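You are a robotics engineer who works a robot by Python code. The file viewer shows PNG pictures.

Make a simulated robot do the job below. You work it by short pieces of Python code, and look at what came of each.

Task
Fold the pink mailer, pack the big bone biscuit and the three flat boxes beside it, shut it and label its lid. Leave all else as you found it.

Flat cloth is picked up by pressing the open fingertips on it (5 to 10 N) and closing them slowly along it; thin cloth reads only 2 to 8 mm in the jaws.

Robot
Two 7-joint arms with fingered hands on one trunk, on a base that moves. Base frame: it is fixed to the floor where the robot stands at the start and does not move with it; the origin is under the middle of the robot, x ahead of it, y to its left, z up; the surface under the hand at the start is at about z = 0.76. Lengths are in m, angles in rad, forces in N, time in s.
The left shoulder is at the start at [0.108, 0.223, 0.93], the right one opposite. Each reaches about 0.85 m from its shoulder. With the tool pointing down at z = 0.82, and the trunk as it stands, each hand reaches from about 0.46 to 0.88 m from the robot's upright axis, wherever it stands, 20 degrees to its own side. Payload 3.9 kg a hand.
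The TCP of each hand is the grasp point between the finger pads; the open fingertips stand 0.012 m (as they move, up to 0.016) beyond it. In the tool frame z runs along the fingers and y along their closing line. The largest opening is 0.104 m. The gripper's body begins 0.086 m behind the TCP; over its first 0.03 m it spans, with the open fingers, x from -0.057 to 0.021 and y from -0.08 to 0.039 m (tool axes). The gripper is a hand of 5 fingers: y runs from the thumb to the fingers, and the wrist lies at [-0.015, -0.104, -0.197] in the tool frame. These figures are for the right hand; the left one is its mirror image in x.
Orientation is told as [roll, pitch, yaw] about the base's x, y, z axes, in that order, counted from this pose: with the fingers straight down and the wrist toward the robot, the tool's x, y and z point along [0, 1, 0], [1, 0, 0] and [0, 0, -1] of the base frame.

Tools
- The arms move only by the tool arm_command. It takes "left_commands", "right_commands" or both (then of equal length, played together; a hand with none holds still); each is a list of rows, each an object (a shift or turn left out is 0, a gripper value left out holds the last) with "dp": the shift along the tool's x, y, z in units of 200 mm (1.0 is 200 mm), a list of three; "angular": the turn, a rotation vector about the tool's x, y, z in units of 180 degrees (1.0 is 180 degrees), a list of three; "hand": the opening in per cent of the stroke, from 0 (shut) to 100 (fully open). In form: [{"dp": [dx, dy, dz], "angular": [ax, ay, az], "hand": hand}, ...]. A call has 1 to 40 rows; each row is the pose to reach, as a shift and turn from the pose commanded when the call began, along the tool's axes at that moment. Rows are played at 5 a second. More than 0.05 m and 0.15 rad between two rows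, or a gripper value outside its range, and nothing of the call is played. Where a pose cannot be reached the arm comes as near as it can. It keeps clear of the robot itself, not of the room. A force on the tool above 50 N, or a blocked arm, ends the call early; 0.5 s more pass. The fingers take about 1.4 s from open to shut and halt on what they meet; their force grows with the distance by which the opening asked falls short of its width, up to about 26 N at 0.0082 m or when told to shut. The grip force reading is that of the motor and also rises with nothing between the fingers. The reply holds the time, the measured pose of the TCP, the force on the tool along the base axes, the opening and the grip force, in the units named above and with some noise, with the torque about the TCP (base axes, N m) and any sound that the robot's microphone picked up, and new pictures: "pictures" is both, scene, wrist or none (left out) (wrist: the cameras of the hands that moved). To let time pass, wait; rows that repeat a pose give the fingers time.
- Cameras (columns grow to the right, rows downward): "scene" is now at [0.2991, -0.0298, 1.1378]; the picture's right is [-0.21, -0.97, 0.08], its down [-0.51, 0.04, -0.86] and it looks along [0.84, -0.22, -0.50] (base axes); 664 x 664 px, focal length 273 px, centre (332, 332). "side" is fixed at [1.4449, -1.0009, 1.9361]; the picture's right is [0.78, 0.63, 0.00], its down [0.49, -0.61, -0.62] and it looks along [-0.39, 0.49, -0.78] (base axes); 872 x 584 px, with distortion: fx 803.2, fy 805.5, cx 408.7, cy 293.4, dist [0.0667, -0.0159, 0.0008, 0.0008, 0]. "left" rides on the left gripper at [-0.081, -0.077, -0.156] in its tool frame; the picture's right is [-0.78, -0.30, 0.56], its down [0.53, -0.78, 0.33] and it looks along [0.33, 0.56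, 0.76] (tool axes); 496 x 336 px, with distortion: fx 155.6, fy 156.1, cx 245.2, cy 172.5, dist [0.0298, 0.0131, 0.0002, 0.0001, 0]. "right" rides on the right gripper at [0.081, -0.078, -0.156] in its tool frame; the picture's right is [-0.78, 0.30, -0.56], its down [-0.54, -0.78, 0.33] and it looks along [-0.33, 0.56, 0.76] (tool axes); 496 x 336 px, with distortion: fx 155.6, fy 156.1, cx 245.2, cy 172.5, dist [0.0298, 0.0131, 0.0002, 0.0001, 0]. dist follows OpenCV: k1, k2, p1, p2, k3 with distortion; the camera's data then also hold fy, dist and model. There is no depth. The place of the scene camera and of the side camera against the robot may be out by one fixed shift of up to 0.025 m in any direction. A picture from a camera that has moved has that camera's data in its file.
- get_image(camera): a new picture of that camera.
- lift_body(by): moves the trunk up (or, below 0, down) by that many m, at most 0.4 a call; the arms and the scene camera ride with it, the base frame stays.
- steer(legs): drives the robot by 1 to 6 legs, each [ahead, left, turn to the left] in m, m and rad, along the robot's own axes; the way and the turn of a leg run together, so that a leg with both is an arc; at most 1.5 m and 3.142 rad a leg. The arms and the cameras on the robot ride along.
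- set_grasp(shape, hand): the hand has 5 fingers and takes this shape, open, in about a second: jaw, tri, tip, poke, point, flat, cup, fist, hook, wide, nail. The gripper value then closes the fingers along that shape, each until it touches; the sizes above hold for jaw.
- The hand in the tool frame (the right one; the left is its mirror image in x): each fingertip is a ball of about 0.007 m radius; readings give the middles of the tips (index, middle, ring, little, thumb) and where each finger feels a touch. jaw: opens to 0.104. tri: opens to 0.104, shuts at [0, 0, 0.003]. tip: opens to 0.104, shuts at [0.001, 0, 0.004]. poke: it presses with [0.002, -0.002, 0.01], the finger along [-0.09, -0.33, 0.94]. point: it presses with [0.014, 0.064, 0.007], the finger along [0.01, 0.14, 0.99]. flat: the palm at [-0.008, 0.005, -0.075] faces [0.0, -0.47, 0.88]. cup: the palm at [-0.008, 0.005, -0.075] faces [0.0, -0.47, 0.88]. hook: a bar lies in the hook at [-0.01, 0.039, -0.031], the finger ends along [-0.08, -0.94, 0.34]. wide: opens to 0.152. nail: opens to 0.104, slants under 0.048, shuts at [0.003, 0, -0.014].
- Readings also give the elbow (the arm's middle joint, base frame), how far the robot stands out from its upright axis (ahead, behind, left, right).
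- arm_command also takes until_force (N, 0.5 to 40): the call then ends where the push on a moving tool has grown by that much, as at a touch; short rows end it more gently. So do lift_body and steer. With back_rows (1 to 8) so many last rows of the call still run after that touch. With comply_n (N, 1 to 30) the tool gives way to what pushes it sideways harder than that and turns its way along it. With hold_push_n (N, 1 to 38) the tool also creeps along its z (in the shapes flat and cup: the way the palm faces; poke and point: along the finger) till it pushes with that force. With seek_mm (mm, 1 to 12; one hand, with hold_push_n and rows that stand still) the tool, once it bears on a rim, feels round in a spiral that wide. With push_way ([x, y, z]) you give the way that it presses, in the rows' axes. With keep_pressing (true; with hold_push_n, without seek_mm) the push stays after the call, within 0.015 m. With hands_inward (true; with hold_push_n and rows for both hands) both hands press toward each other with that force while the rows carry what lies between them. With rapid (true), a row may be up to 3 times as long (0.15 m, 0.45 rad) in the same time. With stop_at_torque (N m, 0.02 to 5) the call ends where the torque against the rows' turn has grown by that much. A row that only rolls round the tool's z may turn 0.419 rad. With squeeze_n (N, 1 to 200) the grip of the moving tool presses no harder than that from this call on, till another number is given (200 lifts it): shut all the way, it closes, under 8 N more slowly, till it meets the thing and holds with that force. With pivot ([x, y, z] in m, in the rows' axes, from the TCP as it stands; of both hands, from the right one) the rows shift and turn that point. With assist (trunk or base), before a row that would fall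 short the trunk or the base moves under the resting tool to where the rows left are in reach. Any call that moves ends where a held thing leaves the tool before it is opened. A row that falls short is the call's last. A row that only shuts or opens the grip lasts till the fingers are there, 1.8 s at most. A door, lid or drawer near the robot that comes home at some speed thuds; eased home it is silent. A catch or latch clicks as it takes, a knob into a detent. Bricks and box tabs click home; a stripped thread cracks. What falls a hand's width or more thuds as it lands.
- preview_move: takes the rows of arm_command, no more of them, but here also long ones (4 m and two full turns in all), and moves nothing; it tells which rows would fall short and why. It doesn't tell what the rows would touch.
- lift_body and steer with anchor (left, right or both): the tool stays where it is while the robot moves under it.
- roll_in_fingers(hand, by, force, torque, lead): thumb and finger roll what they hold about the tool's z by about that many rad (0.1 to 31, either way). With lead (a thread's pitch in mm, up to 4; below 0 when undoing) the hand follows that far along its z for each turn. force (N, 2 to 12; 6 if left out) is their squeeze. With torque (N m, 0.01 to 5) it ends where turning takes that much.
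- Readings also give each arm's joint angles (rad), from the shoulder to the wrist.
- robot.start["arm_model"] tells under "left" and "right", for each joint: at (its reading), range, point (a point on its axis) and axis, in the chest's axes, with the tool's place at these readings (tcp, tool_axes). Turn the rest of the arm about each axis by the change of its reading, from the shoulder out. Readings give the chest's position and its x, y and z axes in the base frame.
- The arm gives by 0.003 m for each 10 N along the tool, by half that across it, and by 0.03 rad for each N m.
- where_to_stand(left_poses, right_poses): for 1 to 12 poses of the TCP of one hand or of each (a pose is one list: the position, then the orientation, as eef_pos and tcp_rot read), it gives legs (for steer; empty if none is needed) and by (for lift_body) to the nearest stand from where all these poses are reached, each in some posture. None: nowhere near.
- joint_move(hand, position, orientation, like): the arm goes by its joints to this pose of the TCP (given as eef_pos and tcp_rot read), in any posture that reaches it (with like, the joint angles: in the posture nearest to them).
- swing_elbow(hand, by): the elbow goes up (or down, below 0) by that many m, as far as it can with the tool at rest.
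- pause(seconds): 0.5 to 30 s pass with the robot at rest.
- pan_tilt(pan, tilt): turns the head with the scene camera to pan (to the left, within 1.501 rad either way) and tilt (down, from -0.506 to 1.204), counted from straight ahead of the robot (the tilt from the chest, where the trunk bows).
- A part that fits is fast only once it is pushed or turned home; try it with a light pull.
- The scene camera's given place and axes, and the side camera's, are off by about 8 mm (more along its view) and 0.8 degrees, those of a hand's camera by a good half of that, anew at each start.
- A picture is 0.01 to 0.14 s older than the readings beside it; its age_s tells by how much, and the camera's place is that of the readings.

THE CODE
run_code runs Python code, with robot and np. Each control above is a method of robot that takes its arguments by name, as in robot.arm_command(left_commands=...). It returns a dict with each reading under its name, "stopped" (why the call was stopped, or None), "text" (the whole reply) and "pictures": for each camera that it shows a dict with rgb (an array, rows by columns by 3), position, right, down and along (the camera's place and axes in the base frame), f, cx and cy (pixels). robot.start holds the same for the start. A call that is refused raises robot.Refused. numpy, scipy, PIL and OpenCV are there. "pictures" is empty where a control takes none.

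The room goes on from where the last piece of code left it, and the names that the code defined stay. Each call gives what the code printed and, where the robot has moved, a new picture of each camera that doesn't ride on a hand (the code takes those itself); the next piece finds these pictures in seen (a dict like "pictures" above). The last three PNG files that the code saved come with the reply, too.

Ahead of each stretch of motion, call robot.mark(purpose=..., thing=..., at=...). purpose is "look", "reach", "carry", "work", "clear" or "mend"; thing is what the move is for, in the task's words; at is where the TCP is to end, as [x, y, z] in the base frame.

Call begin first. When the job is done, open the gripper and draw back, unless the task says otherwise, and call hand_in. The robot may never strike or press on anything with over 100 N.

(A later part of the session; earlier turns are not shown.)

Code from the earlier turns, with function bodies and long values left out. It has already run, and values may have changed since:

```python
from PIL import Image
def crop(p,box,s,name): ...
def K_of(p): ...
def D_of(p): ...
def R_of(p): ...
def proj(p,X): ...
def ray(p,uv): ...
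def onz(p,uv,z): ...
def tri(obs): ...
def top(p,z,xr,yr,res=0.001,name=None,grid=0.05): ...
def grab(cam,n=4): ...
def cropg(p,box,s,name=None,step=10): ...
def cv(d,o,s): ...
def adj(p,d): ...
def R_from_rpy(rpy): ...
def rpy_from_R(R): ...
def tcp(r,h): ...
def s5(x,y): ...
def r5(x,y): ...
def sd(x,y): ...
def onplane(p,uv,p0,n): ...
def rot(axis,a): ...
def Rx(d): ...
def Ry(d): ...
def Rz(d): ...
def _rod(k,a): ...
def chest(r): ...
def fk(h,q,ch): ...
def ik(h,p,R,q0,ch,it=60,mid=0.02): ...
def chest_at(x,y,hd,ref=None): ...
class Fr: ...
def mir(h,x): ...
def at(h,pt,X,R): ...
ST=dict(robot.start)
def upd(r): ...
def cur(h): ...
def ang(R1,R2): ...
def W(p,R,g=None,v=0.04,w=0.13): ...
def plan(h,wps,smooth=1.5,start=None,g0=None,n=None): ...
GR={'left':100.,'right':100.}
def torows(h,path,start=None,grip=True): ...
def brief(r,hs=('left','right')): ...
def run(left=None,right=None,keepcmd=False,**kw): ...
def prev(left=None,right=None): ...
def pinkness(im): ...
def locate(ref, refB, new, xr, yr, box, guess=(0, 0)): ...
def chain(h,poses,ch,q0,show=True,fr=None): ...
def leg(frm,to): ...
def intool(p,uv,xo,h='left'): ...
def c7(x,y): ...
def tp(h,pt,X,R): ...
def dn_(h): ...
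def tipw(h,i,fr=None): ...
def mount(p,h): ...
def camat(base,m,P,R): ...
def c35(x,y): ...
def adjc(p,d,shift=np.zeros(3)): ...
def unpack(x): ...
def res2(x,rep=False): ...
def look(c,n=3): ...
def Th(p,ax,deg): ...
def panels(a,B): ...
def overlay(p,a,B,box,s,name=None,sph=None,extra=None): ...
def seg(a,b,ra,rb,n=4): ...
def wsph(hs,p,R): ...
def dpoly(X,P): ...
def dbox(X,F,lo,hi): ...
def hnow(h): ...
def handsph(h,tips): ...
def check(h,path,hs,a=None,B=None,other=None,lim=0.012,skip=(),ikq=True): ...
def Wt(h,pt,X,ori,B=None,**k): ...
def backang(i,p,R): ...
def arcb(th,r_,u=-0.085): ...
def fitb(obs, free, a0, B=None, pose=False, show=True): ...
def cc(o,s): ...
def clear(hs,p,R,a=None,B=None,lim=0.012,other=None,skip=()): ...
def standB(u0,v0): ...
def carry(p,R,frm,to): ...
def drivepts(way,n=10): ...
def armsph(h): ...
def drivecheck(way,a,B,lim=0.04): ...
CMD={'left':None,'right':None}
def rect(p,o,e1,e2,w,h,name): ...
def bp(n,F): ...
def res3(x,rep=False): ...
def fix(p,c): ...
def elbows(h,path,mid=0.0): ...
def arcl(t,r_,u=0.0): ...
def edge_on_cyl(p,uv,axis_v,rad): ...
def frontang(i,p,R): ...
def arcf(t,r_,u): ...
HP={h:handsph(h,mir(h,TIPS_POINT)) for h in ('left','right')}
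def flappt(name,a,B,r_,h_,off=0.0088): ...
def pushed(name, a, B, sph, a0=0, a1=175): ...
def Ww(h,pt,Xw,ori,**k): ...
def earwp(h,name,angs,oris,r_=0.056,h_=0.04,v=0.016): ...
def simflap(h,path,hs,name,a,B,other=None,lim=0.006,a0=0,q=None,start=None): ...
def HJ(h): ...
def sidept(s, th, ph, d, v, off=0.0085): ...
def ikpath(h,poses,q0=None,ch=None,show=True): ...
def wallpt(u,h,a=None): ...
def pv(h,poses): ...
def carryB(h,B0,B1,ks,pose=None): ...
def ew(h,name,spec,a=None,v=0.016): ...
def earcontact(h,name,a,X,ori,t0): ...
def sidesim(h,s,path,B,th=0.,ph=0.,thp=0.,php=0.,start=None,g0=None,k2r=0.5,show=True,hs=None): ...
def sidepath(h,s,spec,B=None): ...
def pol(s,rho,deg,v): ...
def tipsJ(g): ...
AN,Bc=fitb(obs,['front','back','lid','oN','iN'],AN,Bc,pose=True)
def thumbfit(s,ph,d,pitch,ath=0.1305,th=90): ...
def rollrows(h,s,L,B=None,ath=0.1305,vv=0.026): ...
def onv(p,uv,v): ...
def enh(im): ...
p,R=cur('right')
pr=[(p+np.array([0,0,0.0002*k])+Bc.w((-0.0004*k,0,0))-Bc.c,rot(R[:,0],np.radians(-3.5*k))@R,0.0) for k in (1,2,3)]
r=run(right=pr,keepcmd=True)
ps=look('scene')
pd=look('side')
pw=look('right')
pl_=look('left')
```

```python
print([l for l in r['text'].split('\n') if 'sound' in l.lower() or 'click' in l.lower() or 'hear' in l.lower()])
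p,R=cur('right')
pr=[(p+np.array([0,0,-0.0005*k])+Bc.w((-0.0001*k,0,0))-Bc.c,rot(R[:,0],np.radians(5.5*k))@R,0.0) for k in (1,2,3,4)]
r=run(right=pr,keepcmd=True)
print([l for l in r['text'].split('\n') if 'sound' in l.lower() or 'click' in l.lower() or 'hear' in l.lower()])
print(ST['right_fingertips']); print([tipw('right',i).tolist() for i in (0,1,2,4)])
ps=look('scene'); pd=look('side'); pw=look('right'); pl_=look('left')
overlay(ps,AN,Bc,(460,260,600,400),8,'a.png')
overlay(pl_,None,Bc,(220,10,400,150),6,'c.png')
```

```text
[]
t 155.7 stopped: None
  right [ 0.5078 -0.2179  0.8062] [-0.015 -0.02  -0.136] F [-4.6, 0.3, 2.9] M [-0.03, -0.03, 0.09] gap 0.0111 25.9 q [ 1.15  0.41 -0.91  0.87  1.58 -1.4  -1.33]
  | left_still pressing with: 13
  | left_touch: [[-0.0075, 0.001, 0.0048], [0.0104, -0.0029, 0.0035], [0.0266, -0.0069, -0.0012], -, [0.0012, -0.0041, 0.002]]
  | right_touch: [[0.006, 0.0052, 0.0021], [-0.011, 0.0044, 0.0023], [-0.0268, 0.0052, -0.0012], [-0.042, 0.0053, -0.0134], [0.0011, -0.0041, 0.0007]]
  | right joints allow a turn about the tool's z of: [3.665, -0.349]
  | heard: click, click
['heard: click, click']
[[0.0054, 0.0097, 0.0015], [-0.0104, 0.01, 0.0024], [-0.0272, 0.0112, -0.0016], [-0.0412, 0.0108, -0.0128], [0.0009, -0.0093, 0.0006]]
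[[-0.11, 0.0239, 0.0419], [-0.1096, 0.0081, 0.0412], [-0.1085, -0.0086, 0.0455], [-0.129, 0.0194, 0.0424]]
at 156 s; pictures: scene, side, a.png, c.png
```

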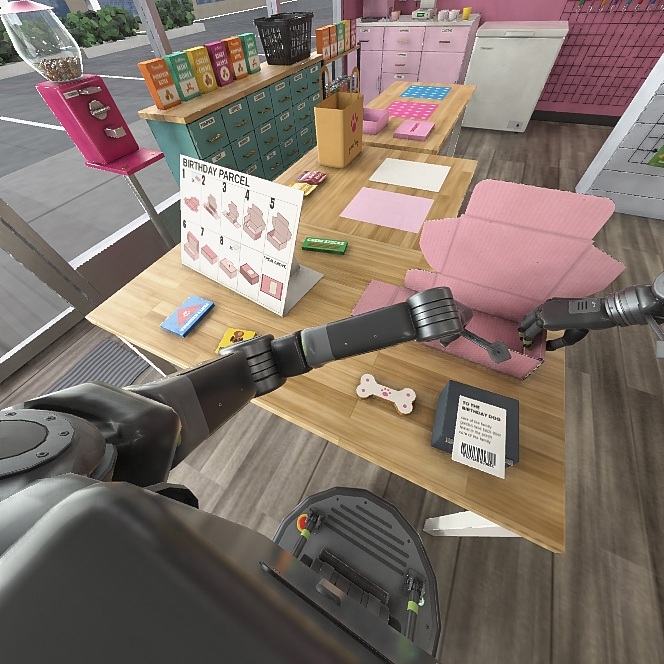

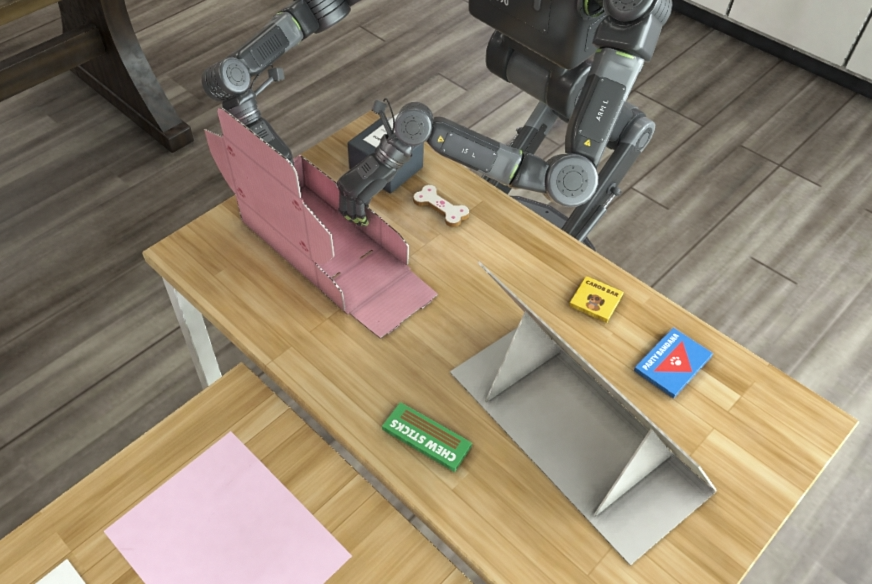

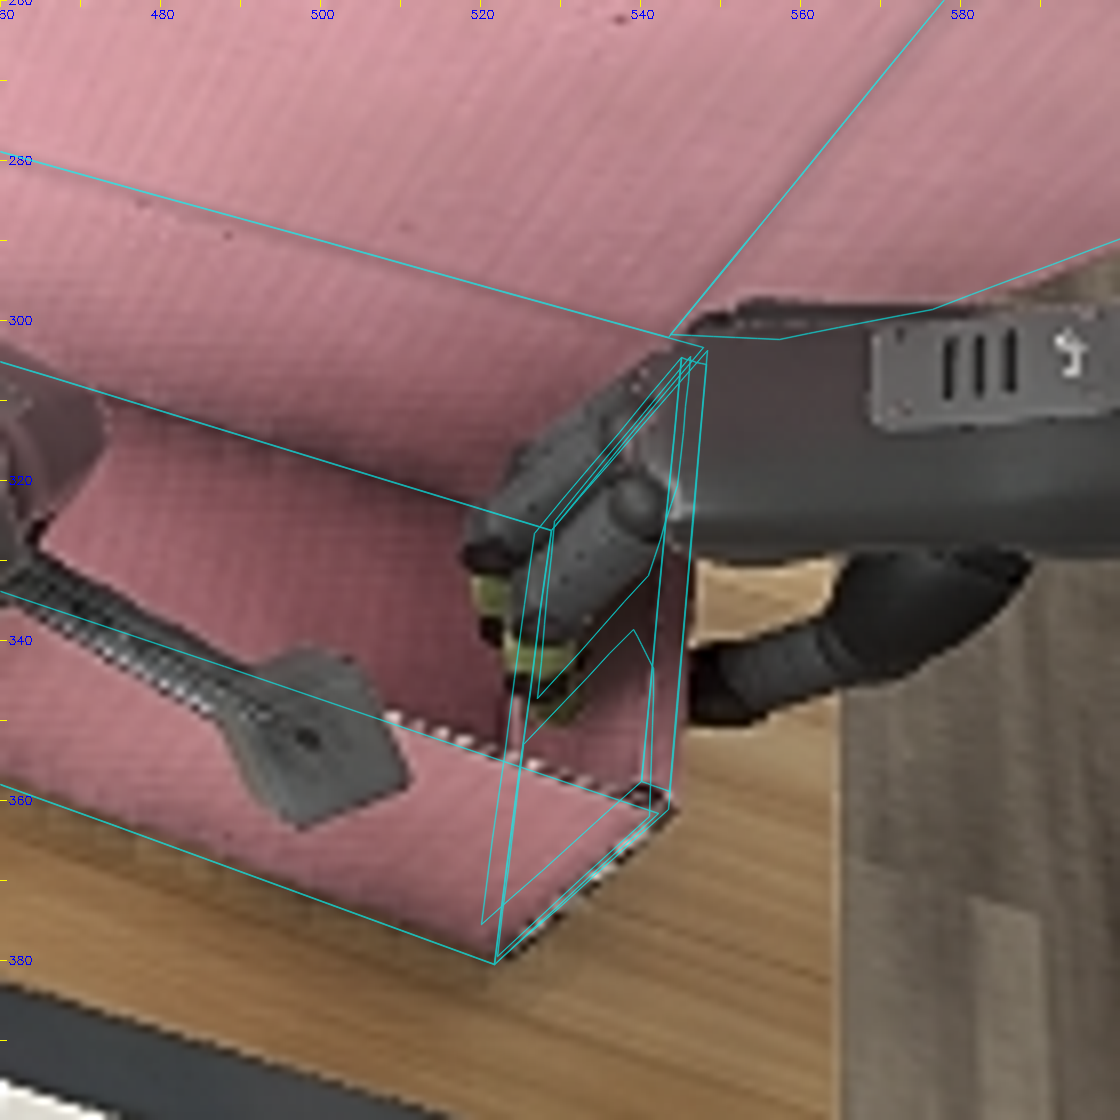

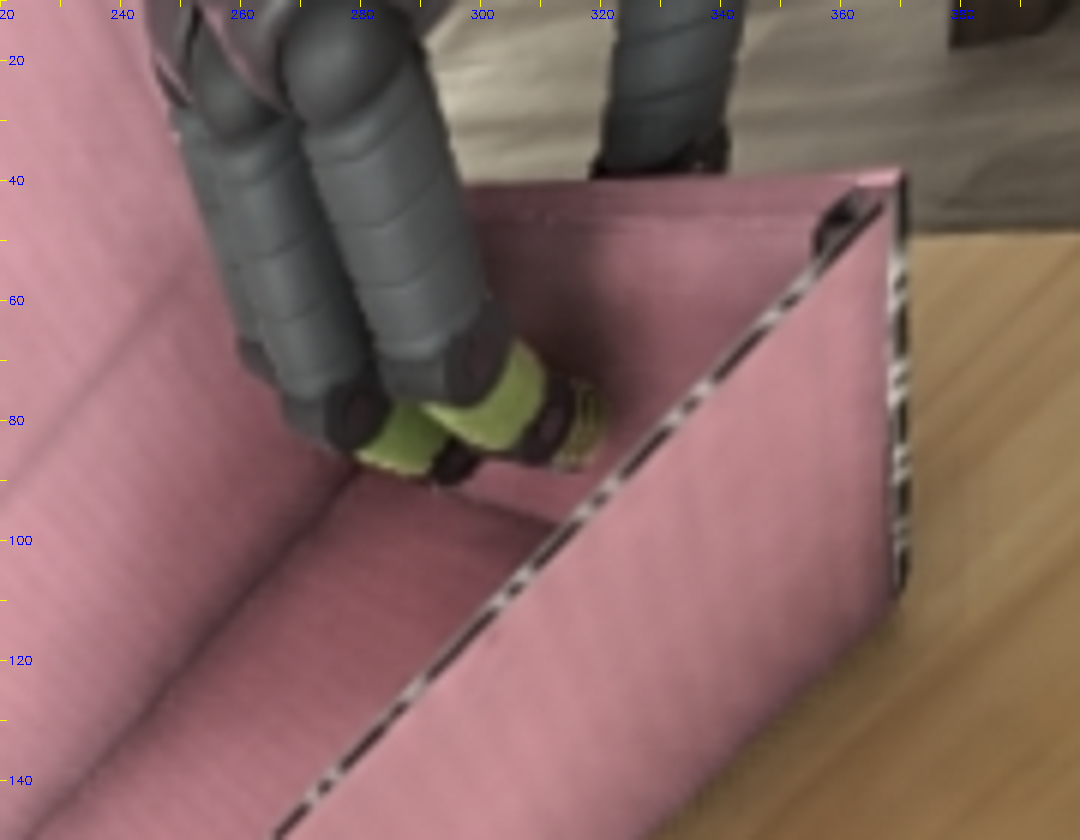

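```python
AN.update(oN=90,iN=180,eFN=90,eBN=90,front=87,back=88)
CMD['left']=None; CMD['right']=None; GR['left']=0; GR['right']=0
pL,RL=cur('left'); pR,RR=cur('right'); up=np.array([0,0,1.])
wl=[W(pL+up*0.004,RL,32,v=0.02),W(pL+up*0.066,RL,45,v=0.028),W(Bc.w((0.16,0.125,0.105)),Bc.ori(-120,0),60,v=0.035),W(Bc.w((0.215,0.16,0.075)),Bc.ori(-130,-5,-5),80,v=0.03)]
wr=[W(pR,RR,34,v=0.02),W(pR+up*0.064,RR,40,v=0.028),W(Bc.w((-0.04,0.084,0.104)),Bc.ori(-90,3),45,v=0.03,w=0.14)]
pr=plan('right',wr,smooth=1.0); pl=plan('left',wl,smooth=1.0)
pl2=pl+[pl[-1]]*(len(pr)-len(pl))
othL=[wsph(HJ('left')(g),p,R) for p,R,g in pl2]
check('right',pr,HJ('right'),AN,Bc,othL,lim=0.01); check('left',pl,HJ('left'),AN,Bc,None,lim=0.01)
r=prev(left=pl,right=pr)
```

```text
right 0 {'eFN': ('th3', 2), 'eBN': ('ring3', 4), 'oN': ('th3', 1), 'iN': ('idx3', -2)}
    right 1 {'eFN': ('th3', 10), 'oN': ('th3', 9), 'iN': ('idx3', 6)}
    right 17 rows, end q [ 1.07  0.49 -1.12  1.86  0.49 -1.55  1.1 ] elbow [0.35 0.11 0.99]
    left 0 {'front': ('th3', -4)}
    left 1 {'front': ('th3', 3)}
    left 2 {'front': ('th3', 8)}
    left 12 rows, end q [ 0.82  0.88 -0.84  1.96  1.12 -1.22  0.18] elbow [1.18 0.09 0.99]
17 rows: every row is in reach
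left fingertips at the last pose, as now bent (base frame): [[0.852, -0.121, 0.827], [0.866, -0.131, 0.828], [0.88, -0.142, 0.831], [0.887, -0.156, 0.841], [0.866, -0.117, 0.831]]
right fingertips at the last pose, as now bent (base frame): [[0.601, -0.175, 0.866], [0.584, -0.173, 0.866], [0.568, -0.171, 0.869], [0.553, -0.169, 0.881], [0.599, -0.155, 0.866]]
at 156 s; pictures: scene, side
```

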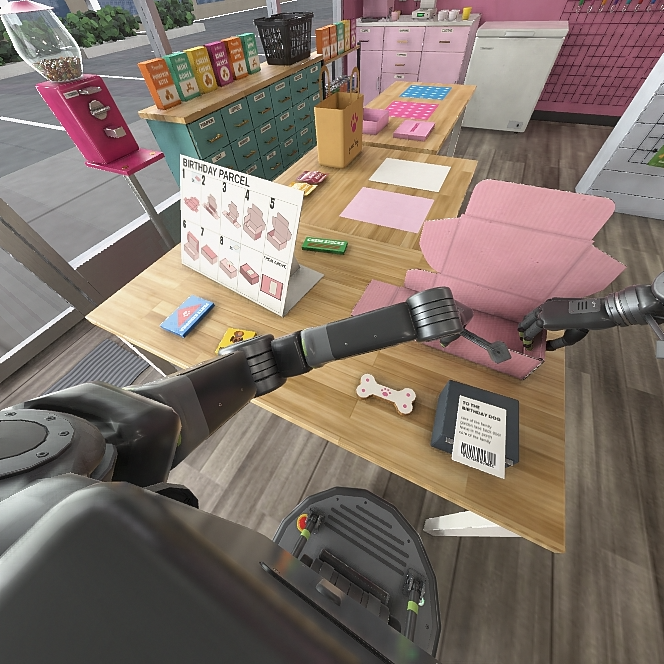

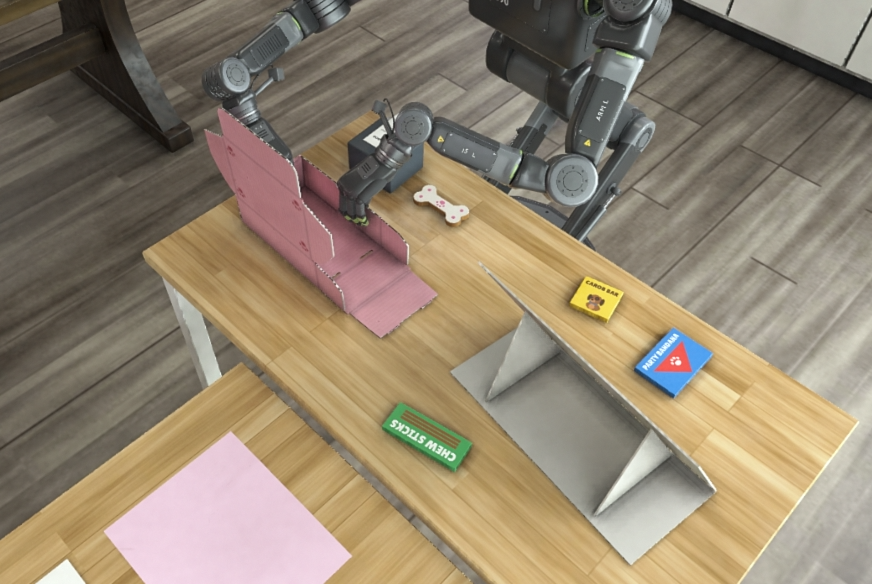

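```python
wl=[W(pL+up*0.07,RL,45,v=0.028),W(Bc.w((0.16,0.125,0.108)),Bc.ori(-120,0),60,v=0.035),W(Bc.w((0.23,0.16,0.07)),Bc.ori(-130,-5,-5),80,v=0.03)]
wr=[W(pR+up*0.064,RR,40,v=0.028),W(Bc.w((-0.04,0.084,0.104)),Bc.ori(-90,3),45,v=0.03,w=0.14)]
pr=[(pR,RR,34.)]+plan('right',wr,smooth=1.0,g0=34); pl=[(pL,RL,32.)]+plan('left',wl,smooth=1.0,g0=32)
robot.mark(purpose='clear',thing='pink mailer (change the holding hand)',at=pr[-1][0].tolist())
r=run(left=pl,right=pr,keepcmd=True); CMD['left']=None; CMD['right']=None
robot.mark(purpose='reach',thing='pink mailer (left ears)',at=pl[-1][0].tolist())
r=robot.set_grasp(shape='point',hand='left'); brief(r,['left']); print(ST['left_fingertips'],tipw('left',0))
ps=look('scene'); pd=look('side'); pw=look('right')
overlay(ps,AN,Bc,(340,160,640,430),3.8,'a.png')
overlay(pd,AN,Bc,(170,80,450,345),4,'b.png')
overlay(pw,AN,Bc,(100,0,450,300),3.3,'c.png')
```

```text
t 162.1 stopped: None
  left [ 0.8748 -0.1263  0.8289] [-0.093  0.098 -2.417] F [-0.6, 0.8, -0.4] M [0.02, -0.01, 0.02] gap 0.0846 0.0 q [ 0.68  0.83 -0.65  1.95  1.09 -1.3   0.08]
  right [ 0.5987 -0.1638  0.8662] [ 1.000e-03 -4.900e-02 -1.705e+00] F [1.0, -0.2, 0.3] M [-0.03, 0.01, 0.02] gap 0.0465 0.0 q [ 0.97  0.44 -1.    1.87  0.42 -1.6   1.02]
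  | left joints allow a turn about the tool's z of: [3.142, -2.618]
  | right joints allow a turn about the tool's z of: [1.92, -3.665]
  | heard: click, click
t 163.7 stopped: None
  left [ 0.8749 -0.1263  0.829 ] [-0.093  0.098 -2.417] F [-0.5, -0.3, 0.2] M [-0.07, 0.0, -0.01] gap 0.0001 0.1 q [ 0.68  0.83 -0.65  1.95  1.09 -1.3   0.08]
[[-0.0144, 0.0638, -0.0005], [0.0086, -0.0077, -0.0528], [0.0252, -0.0096, -0.0577], [0.0363, -0.0101, -0.0598], [-0.0183, 0.033, -0.0257]] [0.1792 0.1203 0.0616]
at 164 s; pictures: scene, side, a.png, b.png, c.png
```

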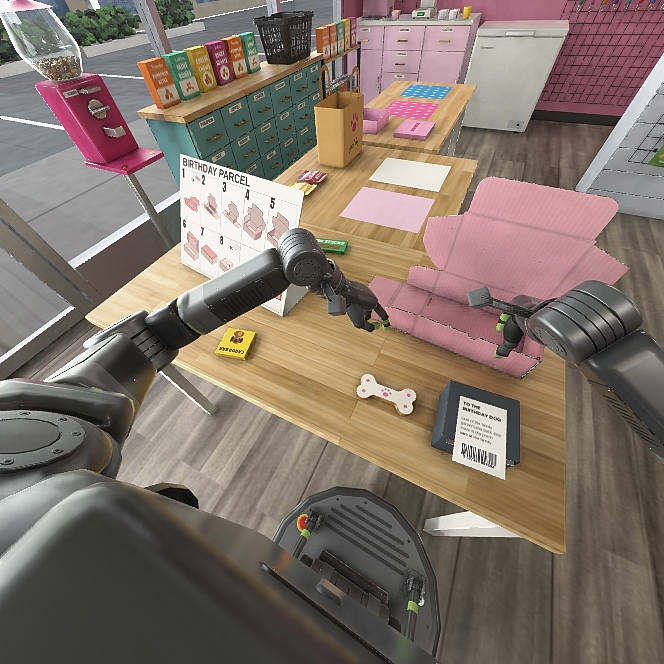

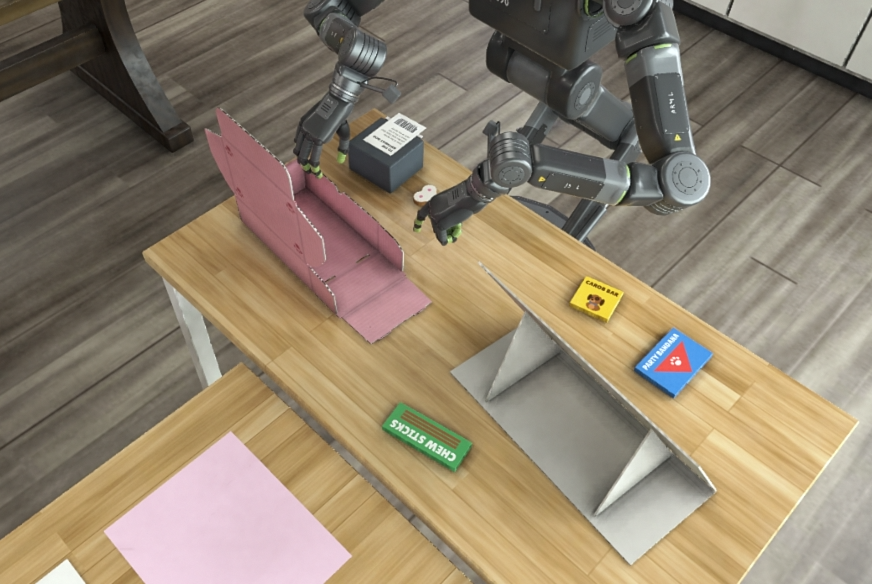

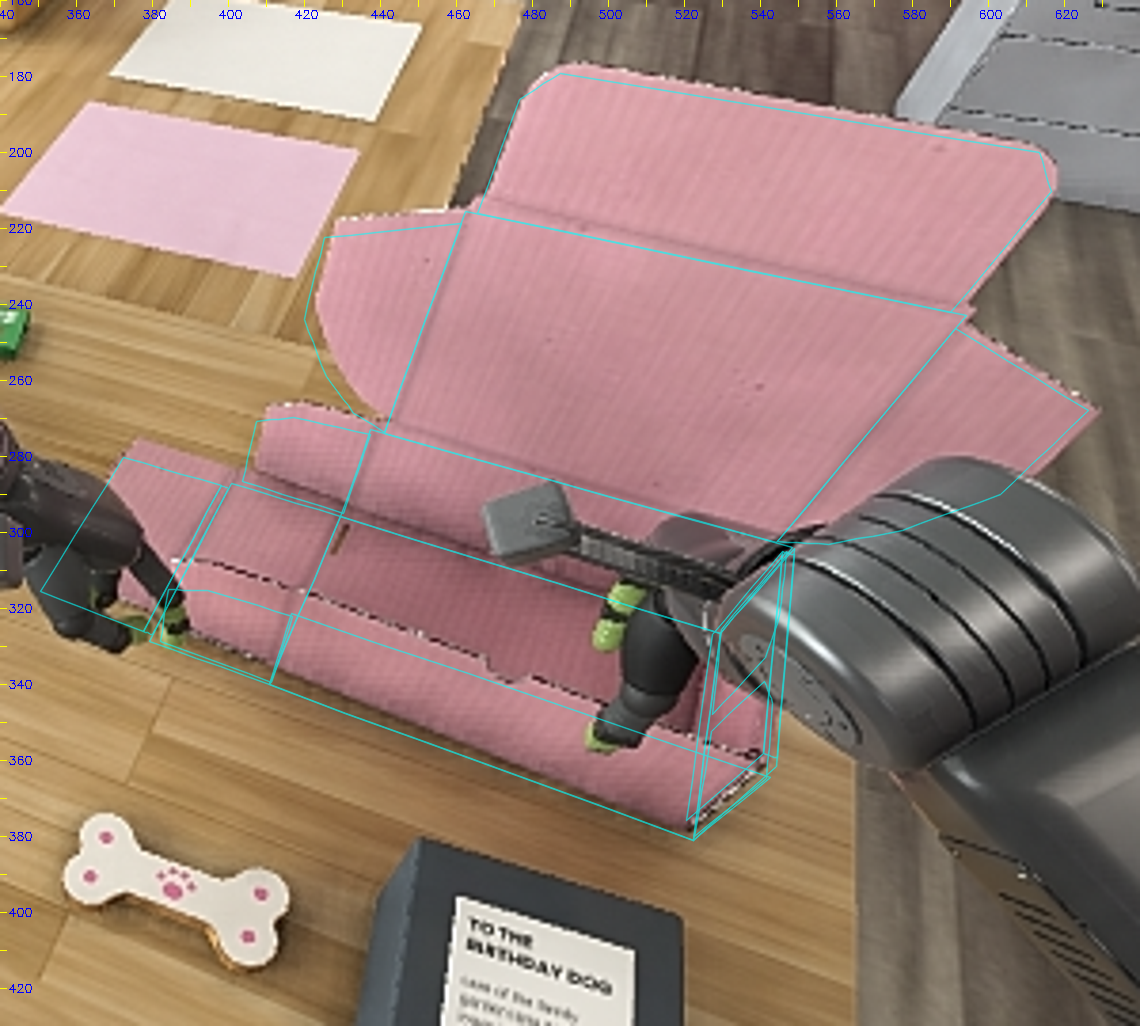

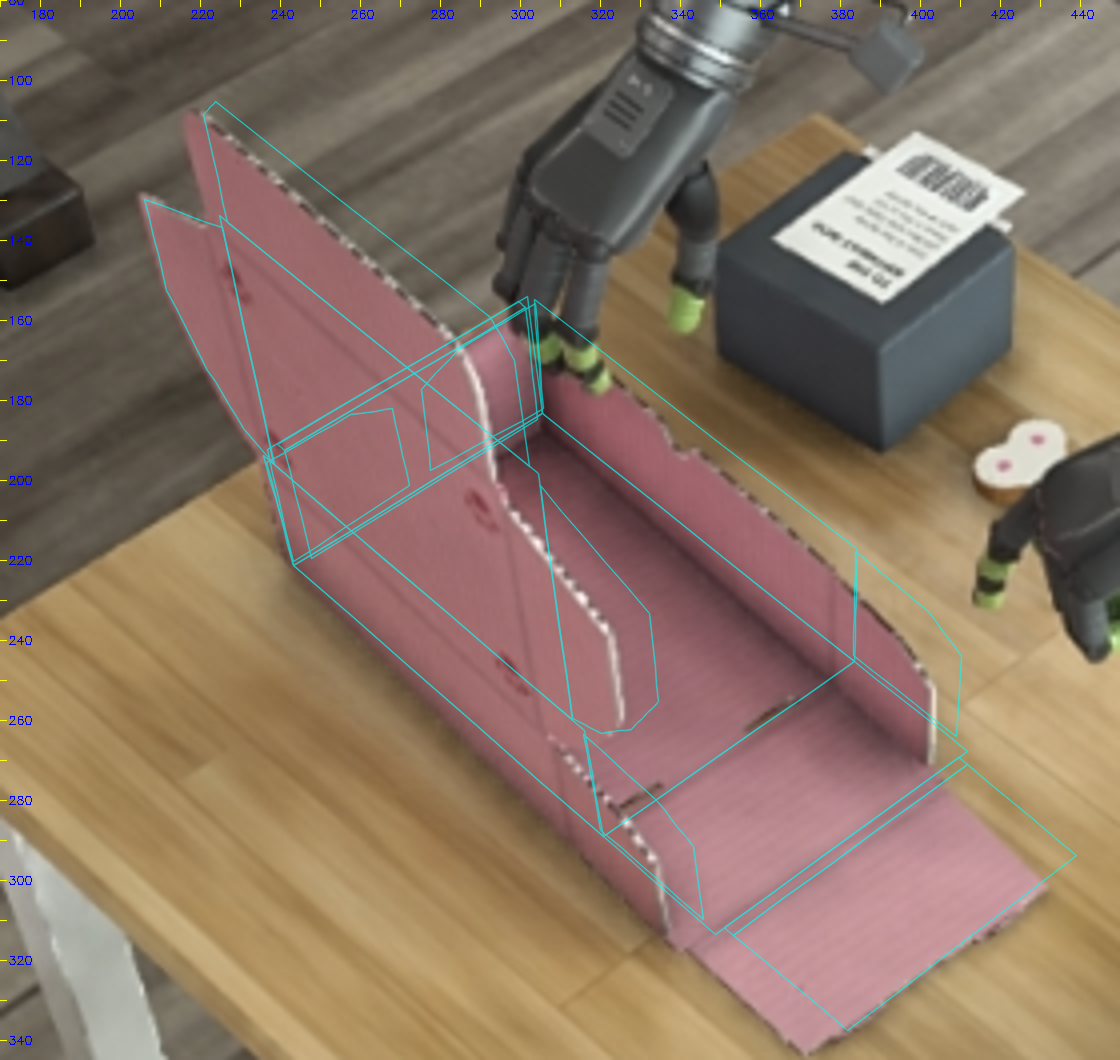

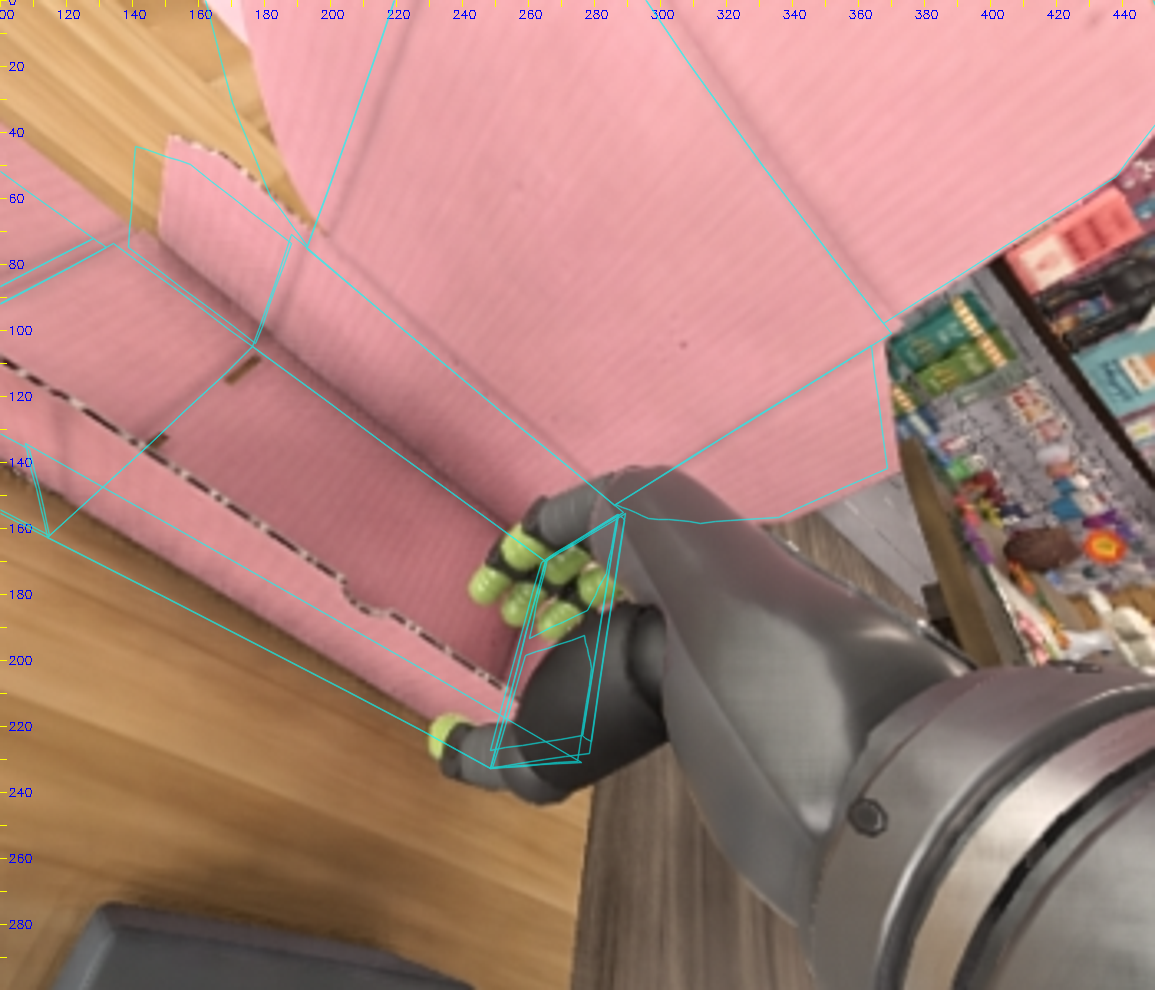

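```python
c1=cc((340,160),3.8); c2=cc((170,80),4); c3=cc((100,0),3.3)
obs=[(pd,'iF',2,c2(1048,886)),(pd,'iF',1,c2(806,1053)),(pd,'eFF',2,c2(933,686)),(pd,'eFF',1,c2(932,764)),(pd,'eBF',2,c2(657,865)),(pd,'wN',4,c2(140,194)),(pd,'wF',4,c2(610,625)),
(ps,'iF',1,c1(137,439)),(ps,'wF',4,c1(336,217)),(ps,'wN',4,c1(1101,411)),(ps,'eBF',2,c1(267,406)),(ps,'lid',1,c1(976,308)),(ps,'lid',2,c1(478,196)),(ps,'eFF',2,c1(174,561)),(ps,'floor',3,c1(692,830)),(pw,'eBF',2,c3(170,136)),(pw,'eBF',1,c3(160,238))]
AN,Bc=fitb(obs,['front','back','lid'],AN,Bc,pose=True); print(Bc.c,Bc.yaw)
overlay(pd,AN,Bc,(170,80,450,345),4,'b.png')
pl_=look('left'); overlay(pl_,AN,Bc,(100,0,450,300),3.3,'c.png')
Xp=wallpt(-0.03,0.038); Rp=Bc.ori(-90,1)
pr=plan('right',[W(Bc.w(wallpt(-0.033,0.085)),Rp,40,v=0.02),W(Bc.w(Xp),Rp,26,v=0.02)],smooth=1.0)
check('right',pr,HJ('right'),AN,Bc,wsph(HP['left'],*tcp(ST,'left')),lim=0.01)
pr+=[(pr[-1][0],pr[-1][1],0.0)]
r=prev(right=pr)
```

```text
{'front': 90.0, 'back': 88.4, 'lid': 1.8} pose [ -1.2 -10.4  -2.6] res [-0.7, 0.1, -0.6, 0.4, -0.2, -0.3, 0.0, -0.6, -0.4, -0.2, -0.7, 0.7, 0.2, 1.2, 0.5, 0.0, 0.8, 1.6, -1.2, -0.2, 0.8, 0.0, -0.5, 1.0, 0.0, 0.6, 0.3, 0.2, -1.6, -0.2, -0.6, 1.7, -0.8, 0.3]
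[ 0.62262909 -0.26300317  0.7629511 ] -0.1819902793160812
    right 5 rows, end q [ 0.95  0.4  -1.11  1.7   0.37 -1.46  1.1 ] elbow [0.38 0.12 0.95]
6 rows: every row is in reach
right fingertips at the last pose, as now bent (base frame): [[0.606, -0.209, 0.799], [0.589, -0.206, 0.799], [0.573, -0.204, 0.803], [0.558, -0.203, 0.815], [0.611, -0.148, 0.799]]
at 164 s; pictures: scene, side, b.png, c.png
```

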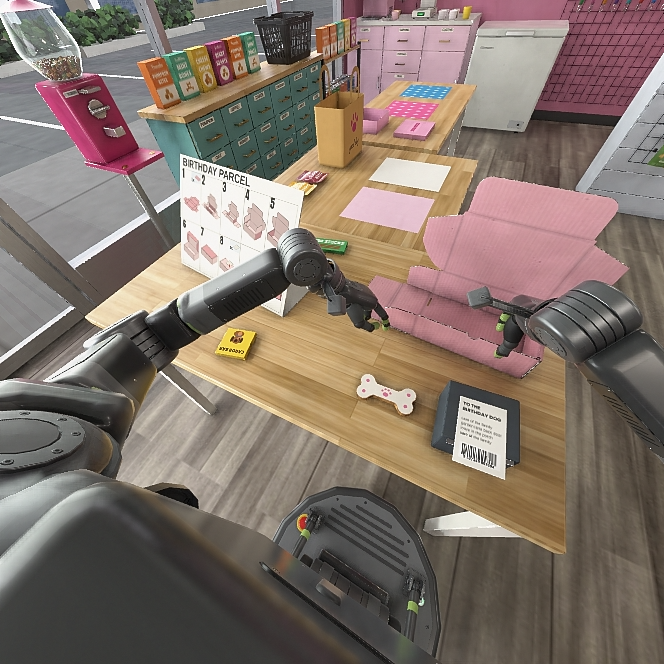

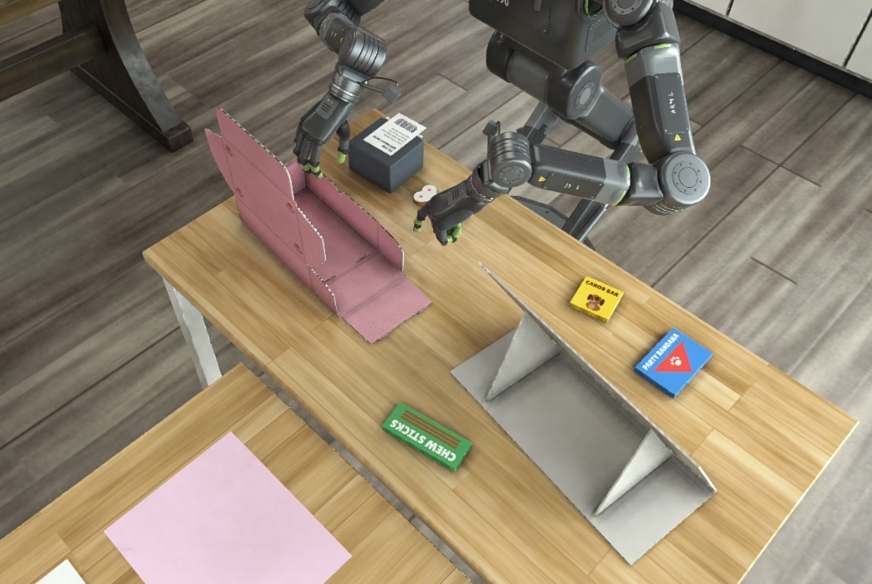

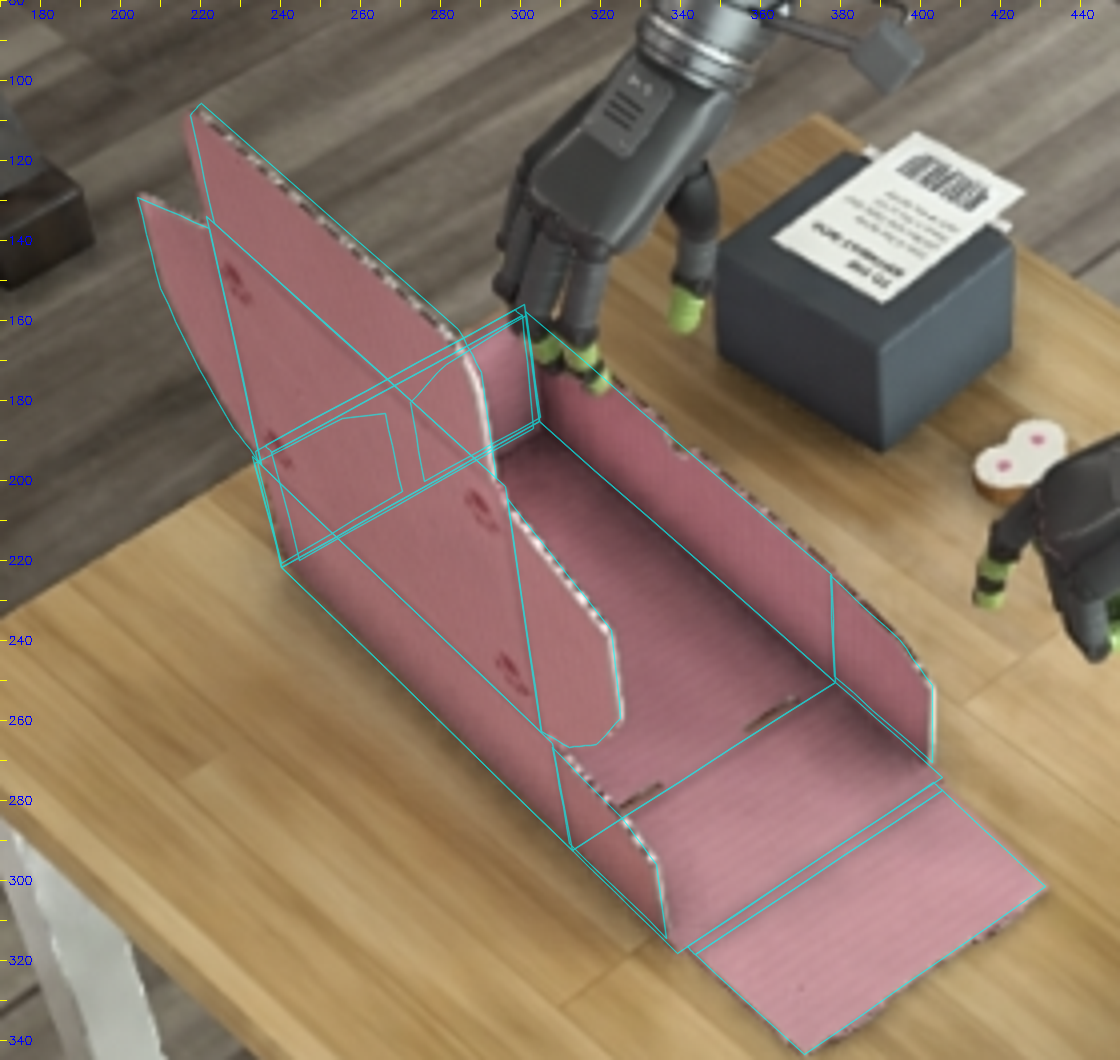

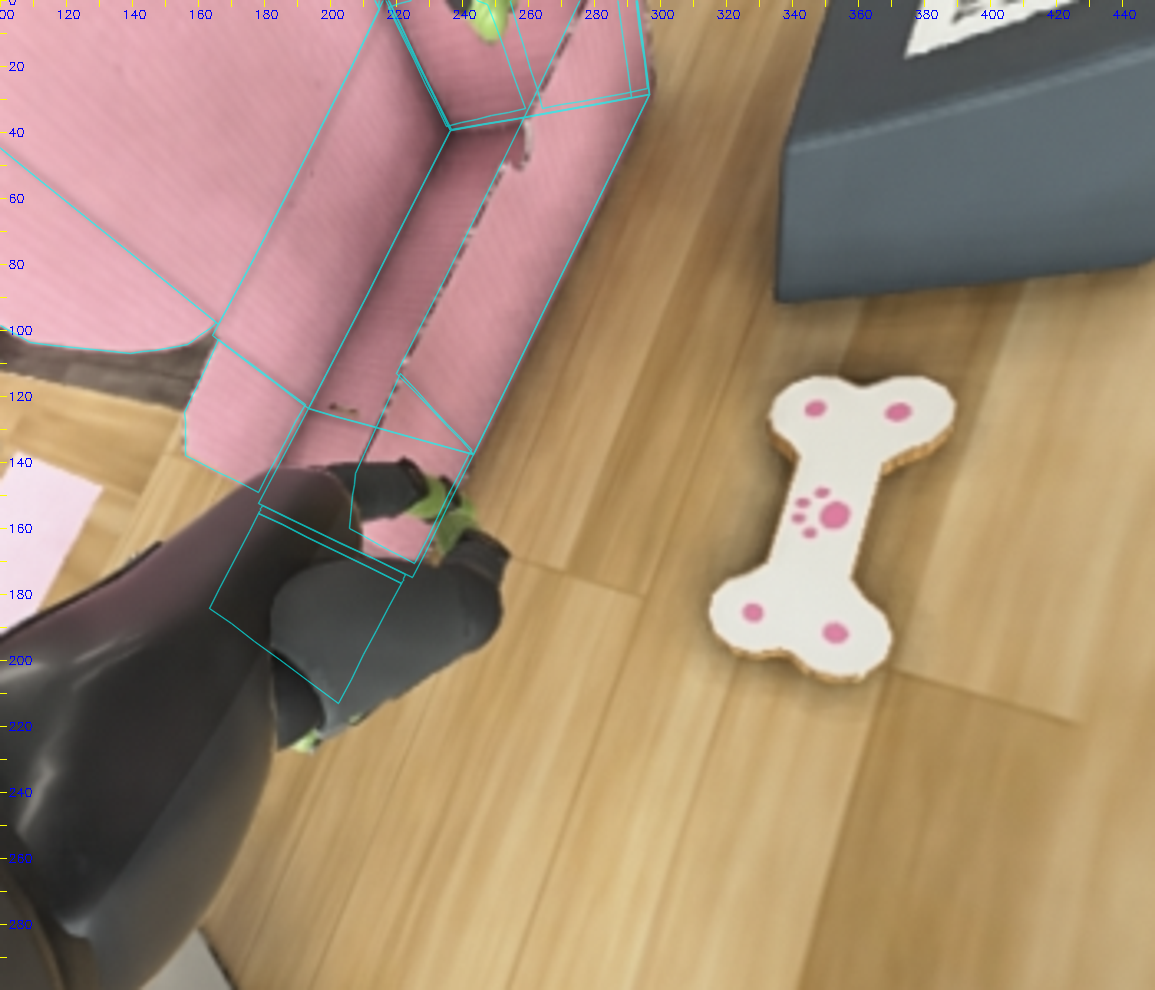

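```python
pbone=pl_
Xp=np.array([-0.03,0.0797,0.038])
pr=plan('right',[W(Bc.w((-0.033,0.081,0.085)),Rp,40,v=0.02),W(Bc.w(Xp),Rp,26,v=0.02)],smooth=1.0)
pr+=[(pr[-1][0],pr[-1][1],0.0)]
robot.mark(purpose='reach',thing='pink mailer (front wall)',at=Bc.w(Xp).tolist())
r=run(right=pr,keepcmd=True,squeeze_n=200)
robot.mark(purpose='work',thing='pink mailer (hold it down)',at=Bc.w(Xp).tolist())
p,R=cur('right')
r=run(right=[(p,R,0.0)]*4,hold_push_n=13,push_way=dn_('right'),keep_pressing=True)
print(np.round(Bc.l(tcp(ST,'right')[0]),4))
ps=look('scene'); pd=look('side'); pl_=look('left')
overlay(pd,AN,Bc,(170,80,450,345),4,'b.png')
overlay(pl_,AN,Bc,(100,0,350,250),4,'c.png')
```

```text
t 166.9 stopped: None
  right [ 0.6073 -0.1794  0.803 ] [-0.003 -0.017 -1.755] F [0.5, 0.3, -1.1] M [-0.04, -0.03, 0.07] gap 0.0 25.7 q [ 0.9   0.38 -1.04  1.71  0.33 -1.49  1.05]
  | right_touch: [[0.007, 0.0001, 0.0033], [-0.0096, -0.0014, 0.0028], [-0.027, -0.0021, 0.0011], -, [0.001, -0.0029, 0.0018]]
  | right joints allow a turn about the tool's z of: [0.873, -2.618]
t 168.2 stopped: None
  right [ 0.6052 -0.179   0.8012] [ 0.    -0.025 -1.752] F [1.1, 3.9, 13.7] M [0.03, -0.01, 0.07] gap 0.0 25.4 q [ 0.9   0.38 -1.04  1.7   0.32 -1.48  1.05]
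  | left_mean force: [0.12, -0.12, -0.14]
  | right_mean force: [0.37, 2.7, 10.7]
  | right_still pressing with: 13
  | right_touch: [[0.0056, 0.0005, 0.0045], [-0.0111, -0.0014, 0.0013], [-0.0267, -0.0027, 0.0005], [-0.0415, -0.0043, -0.0117], [-0.0004, -0.004, 0.0027]]
  | right joints allow a turn about the tool's z of: [2.269, -2.618]
[-0.0323  0.0795  0.0382]
at 168 s; pictures: scene, side, b.png, c.png
```

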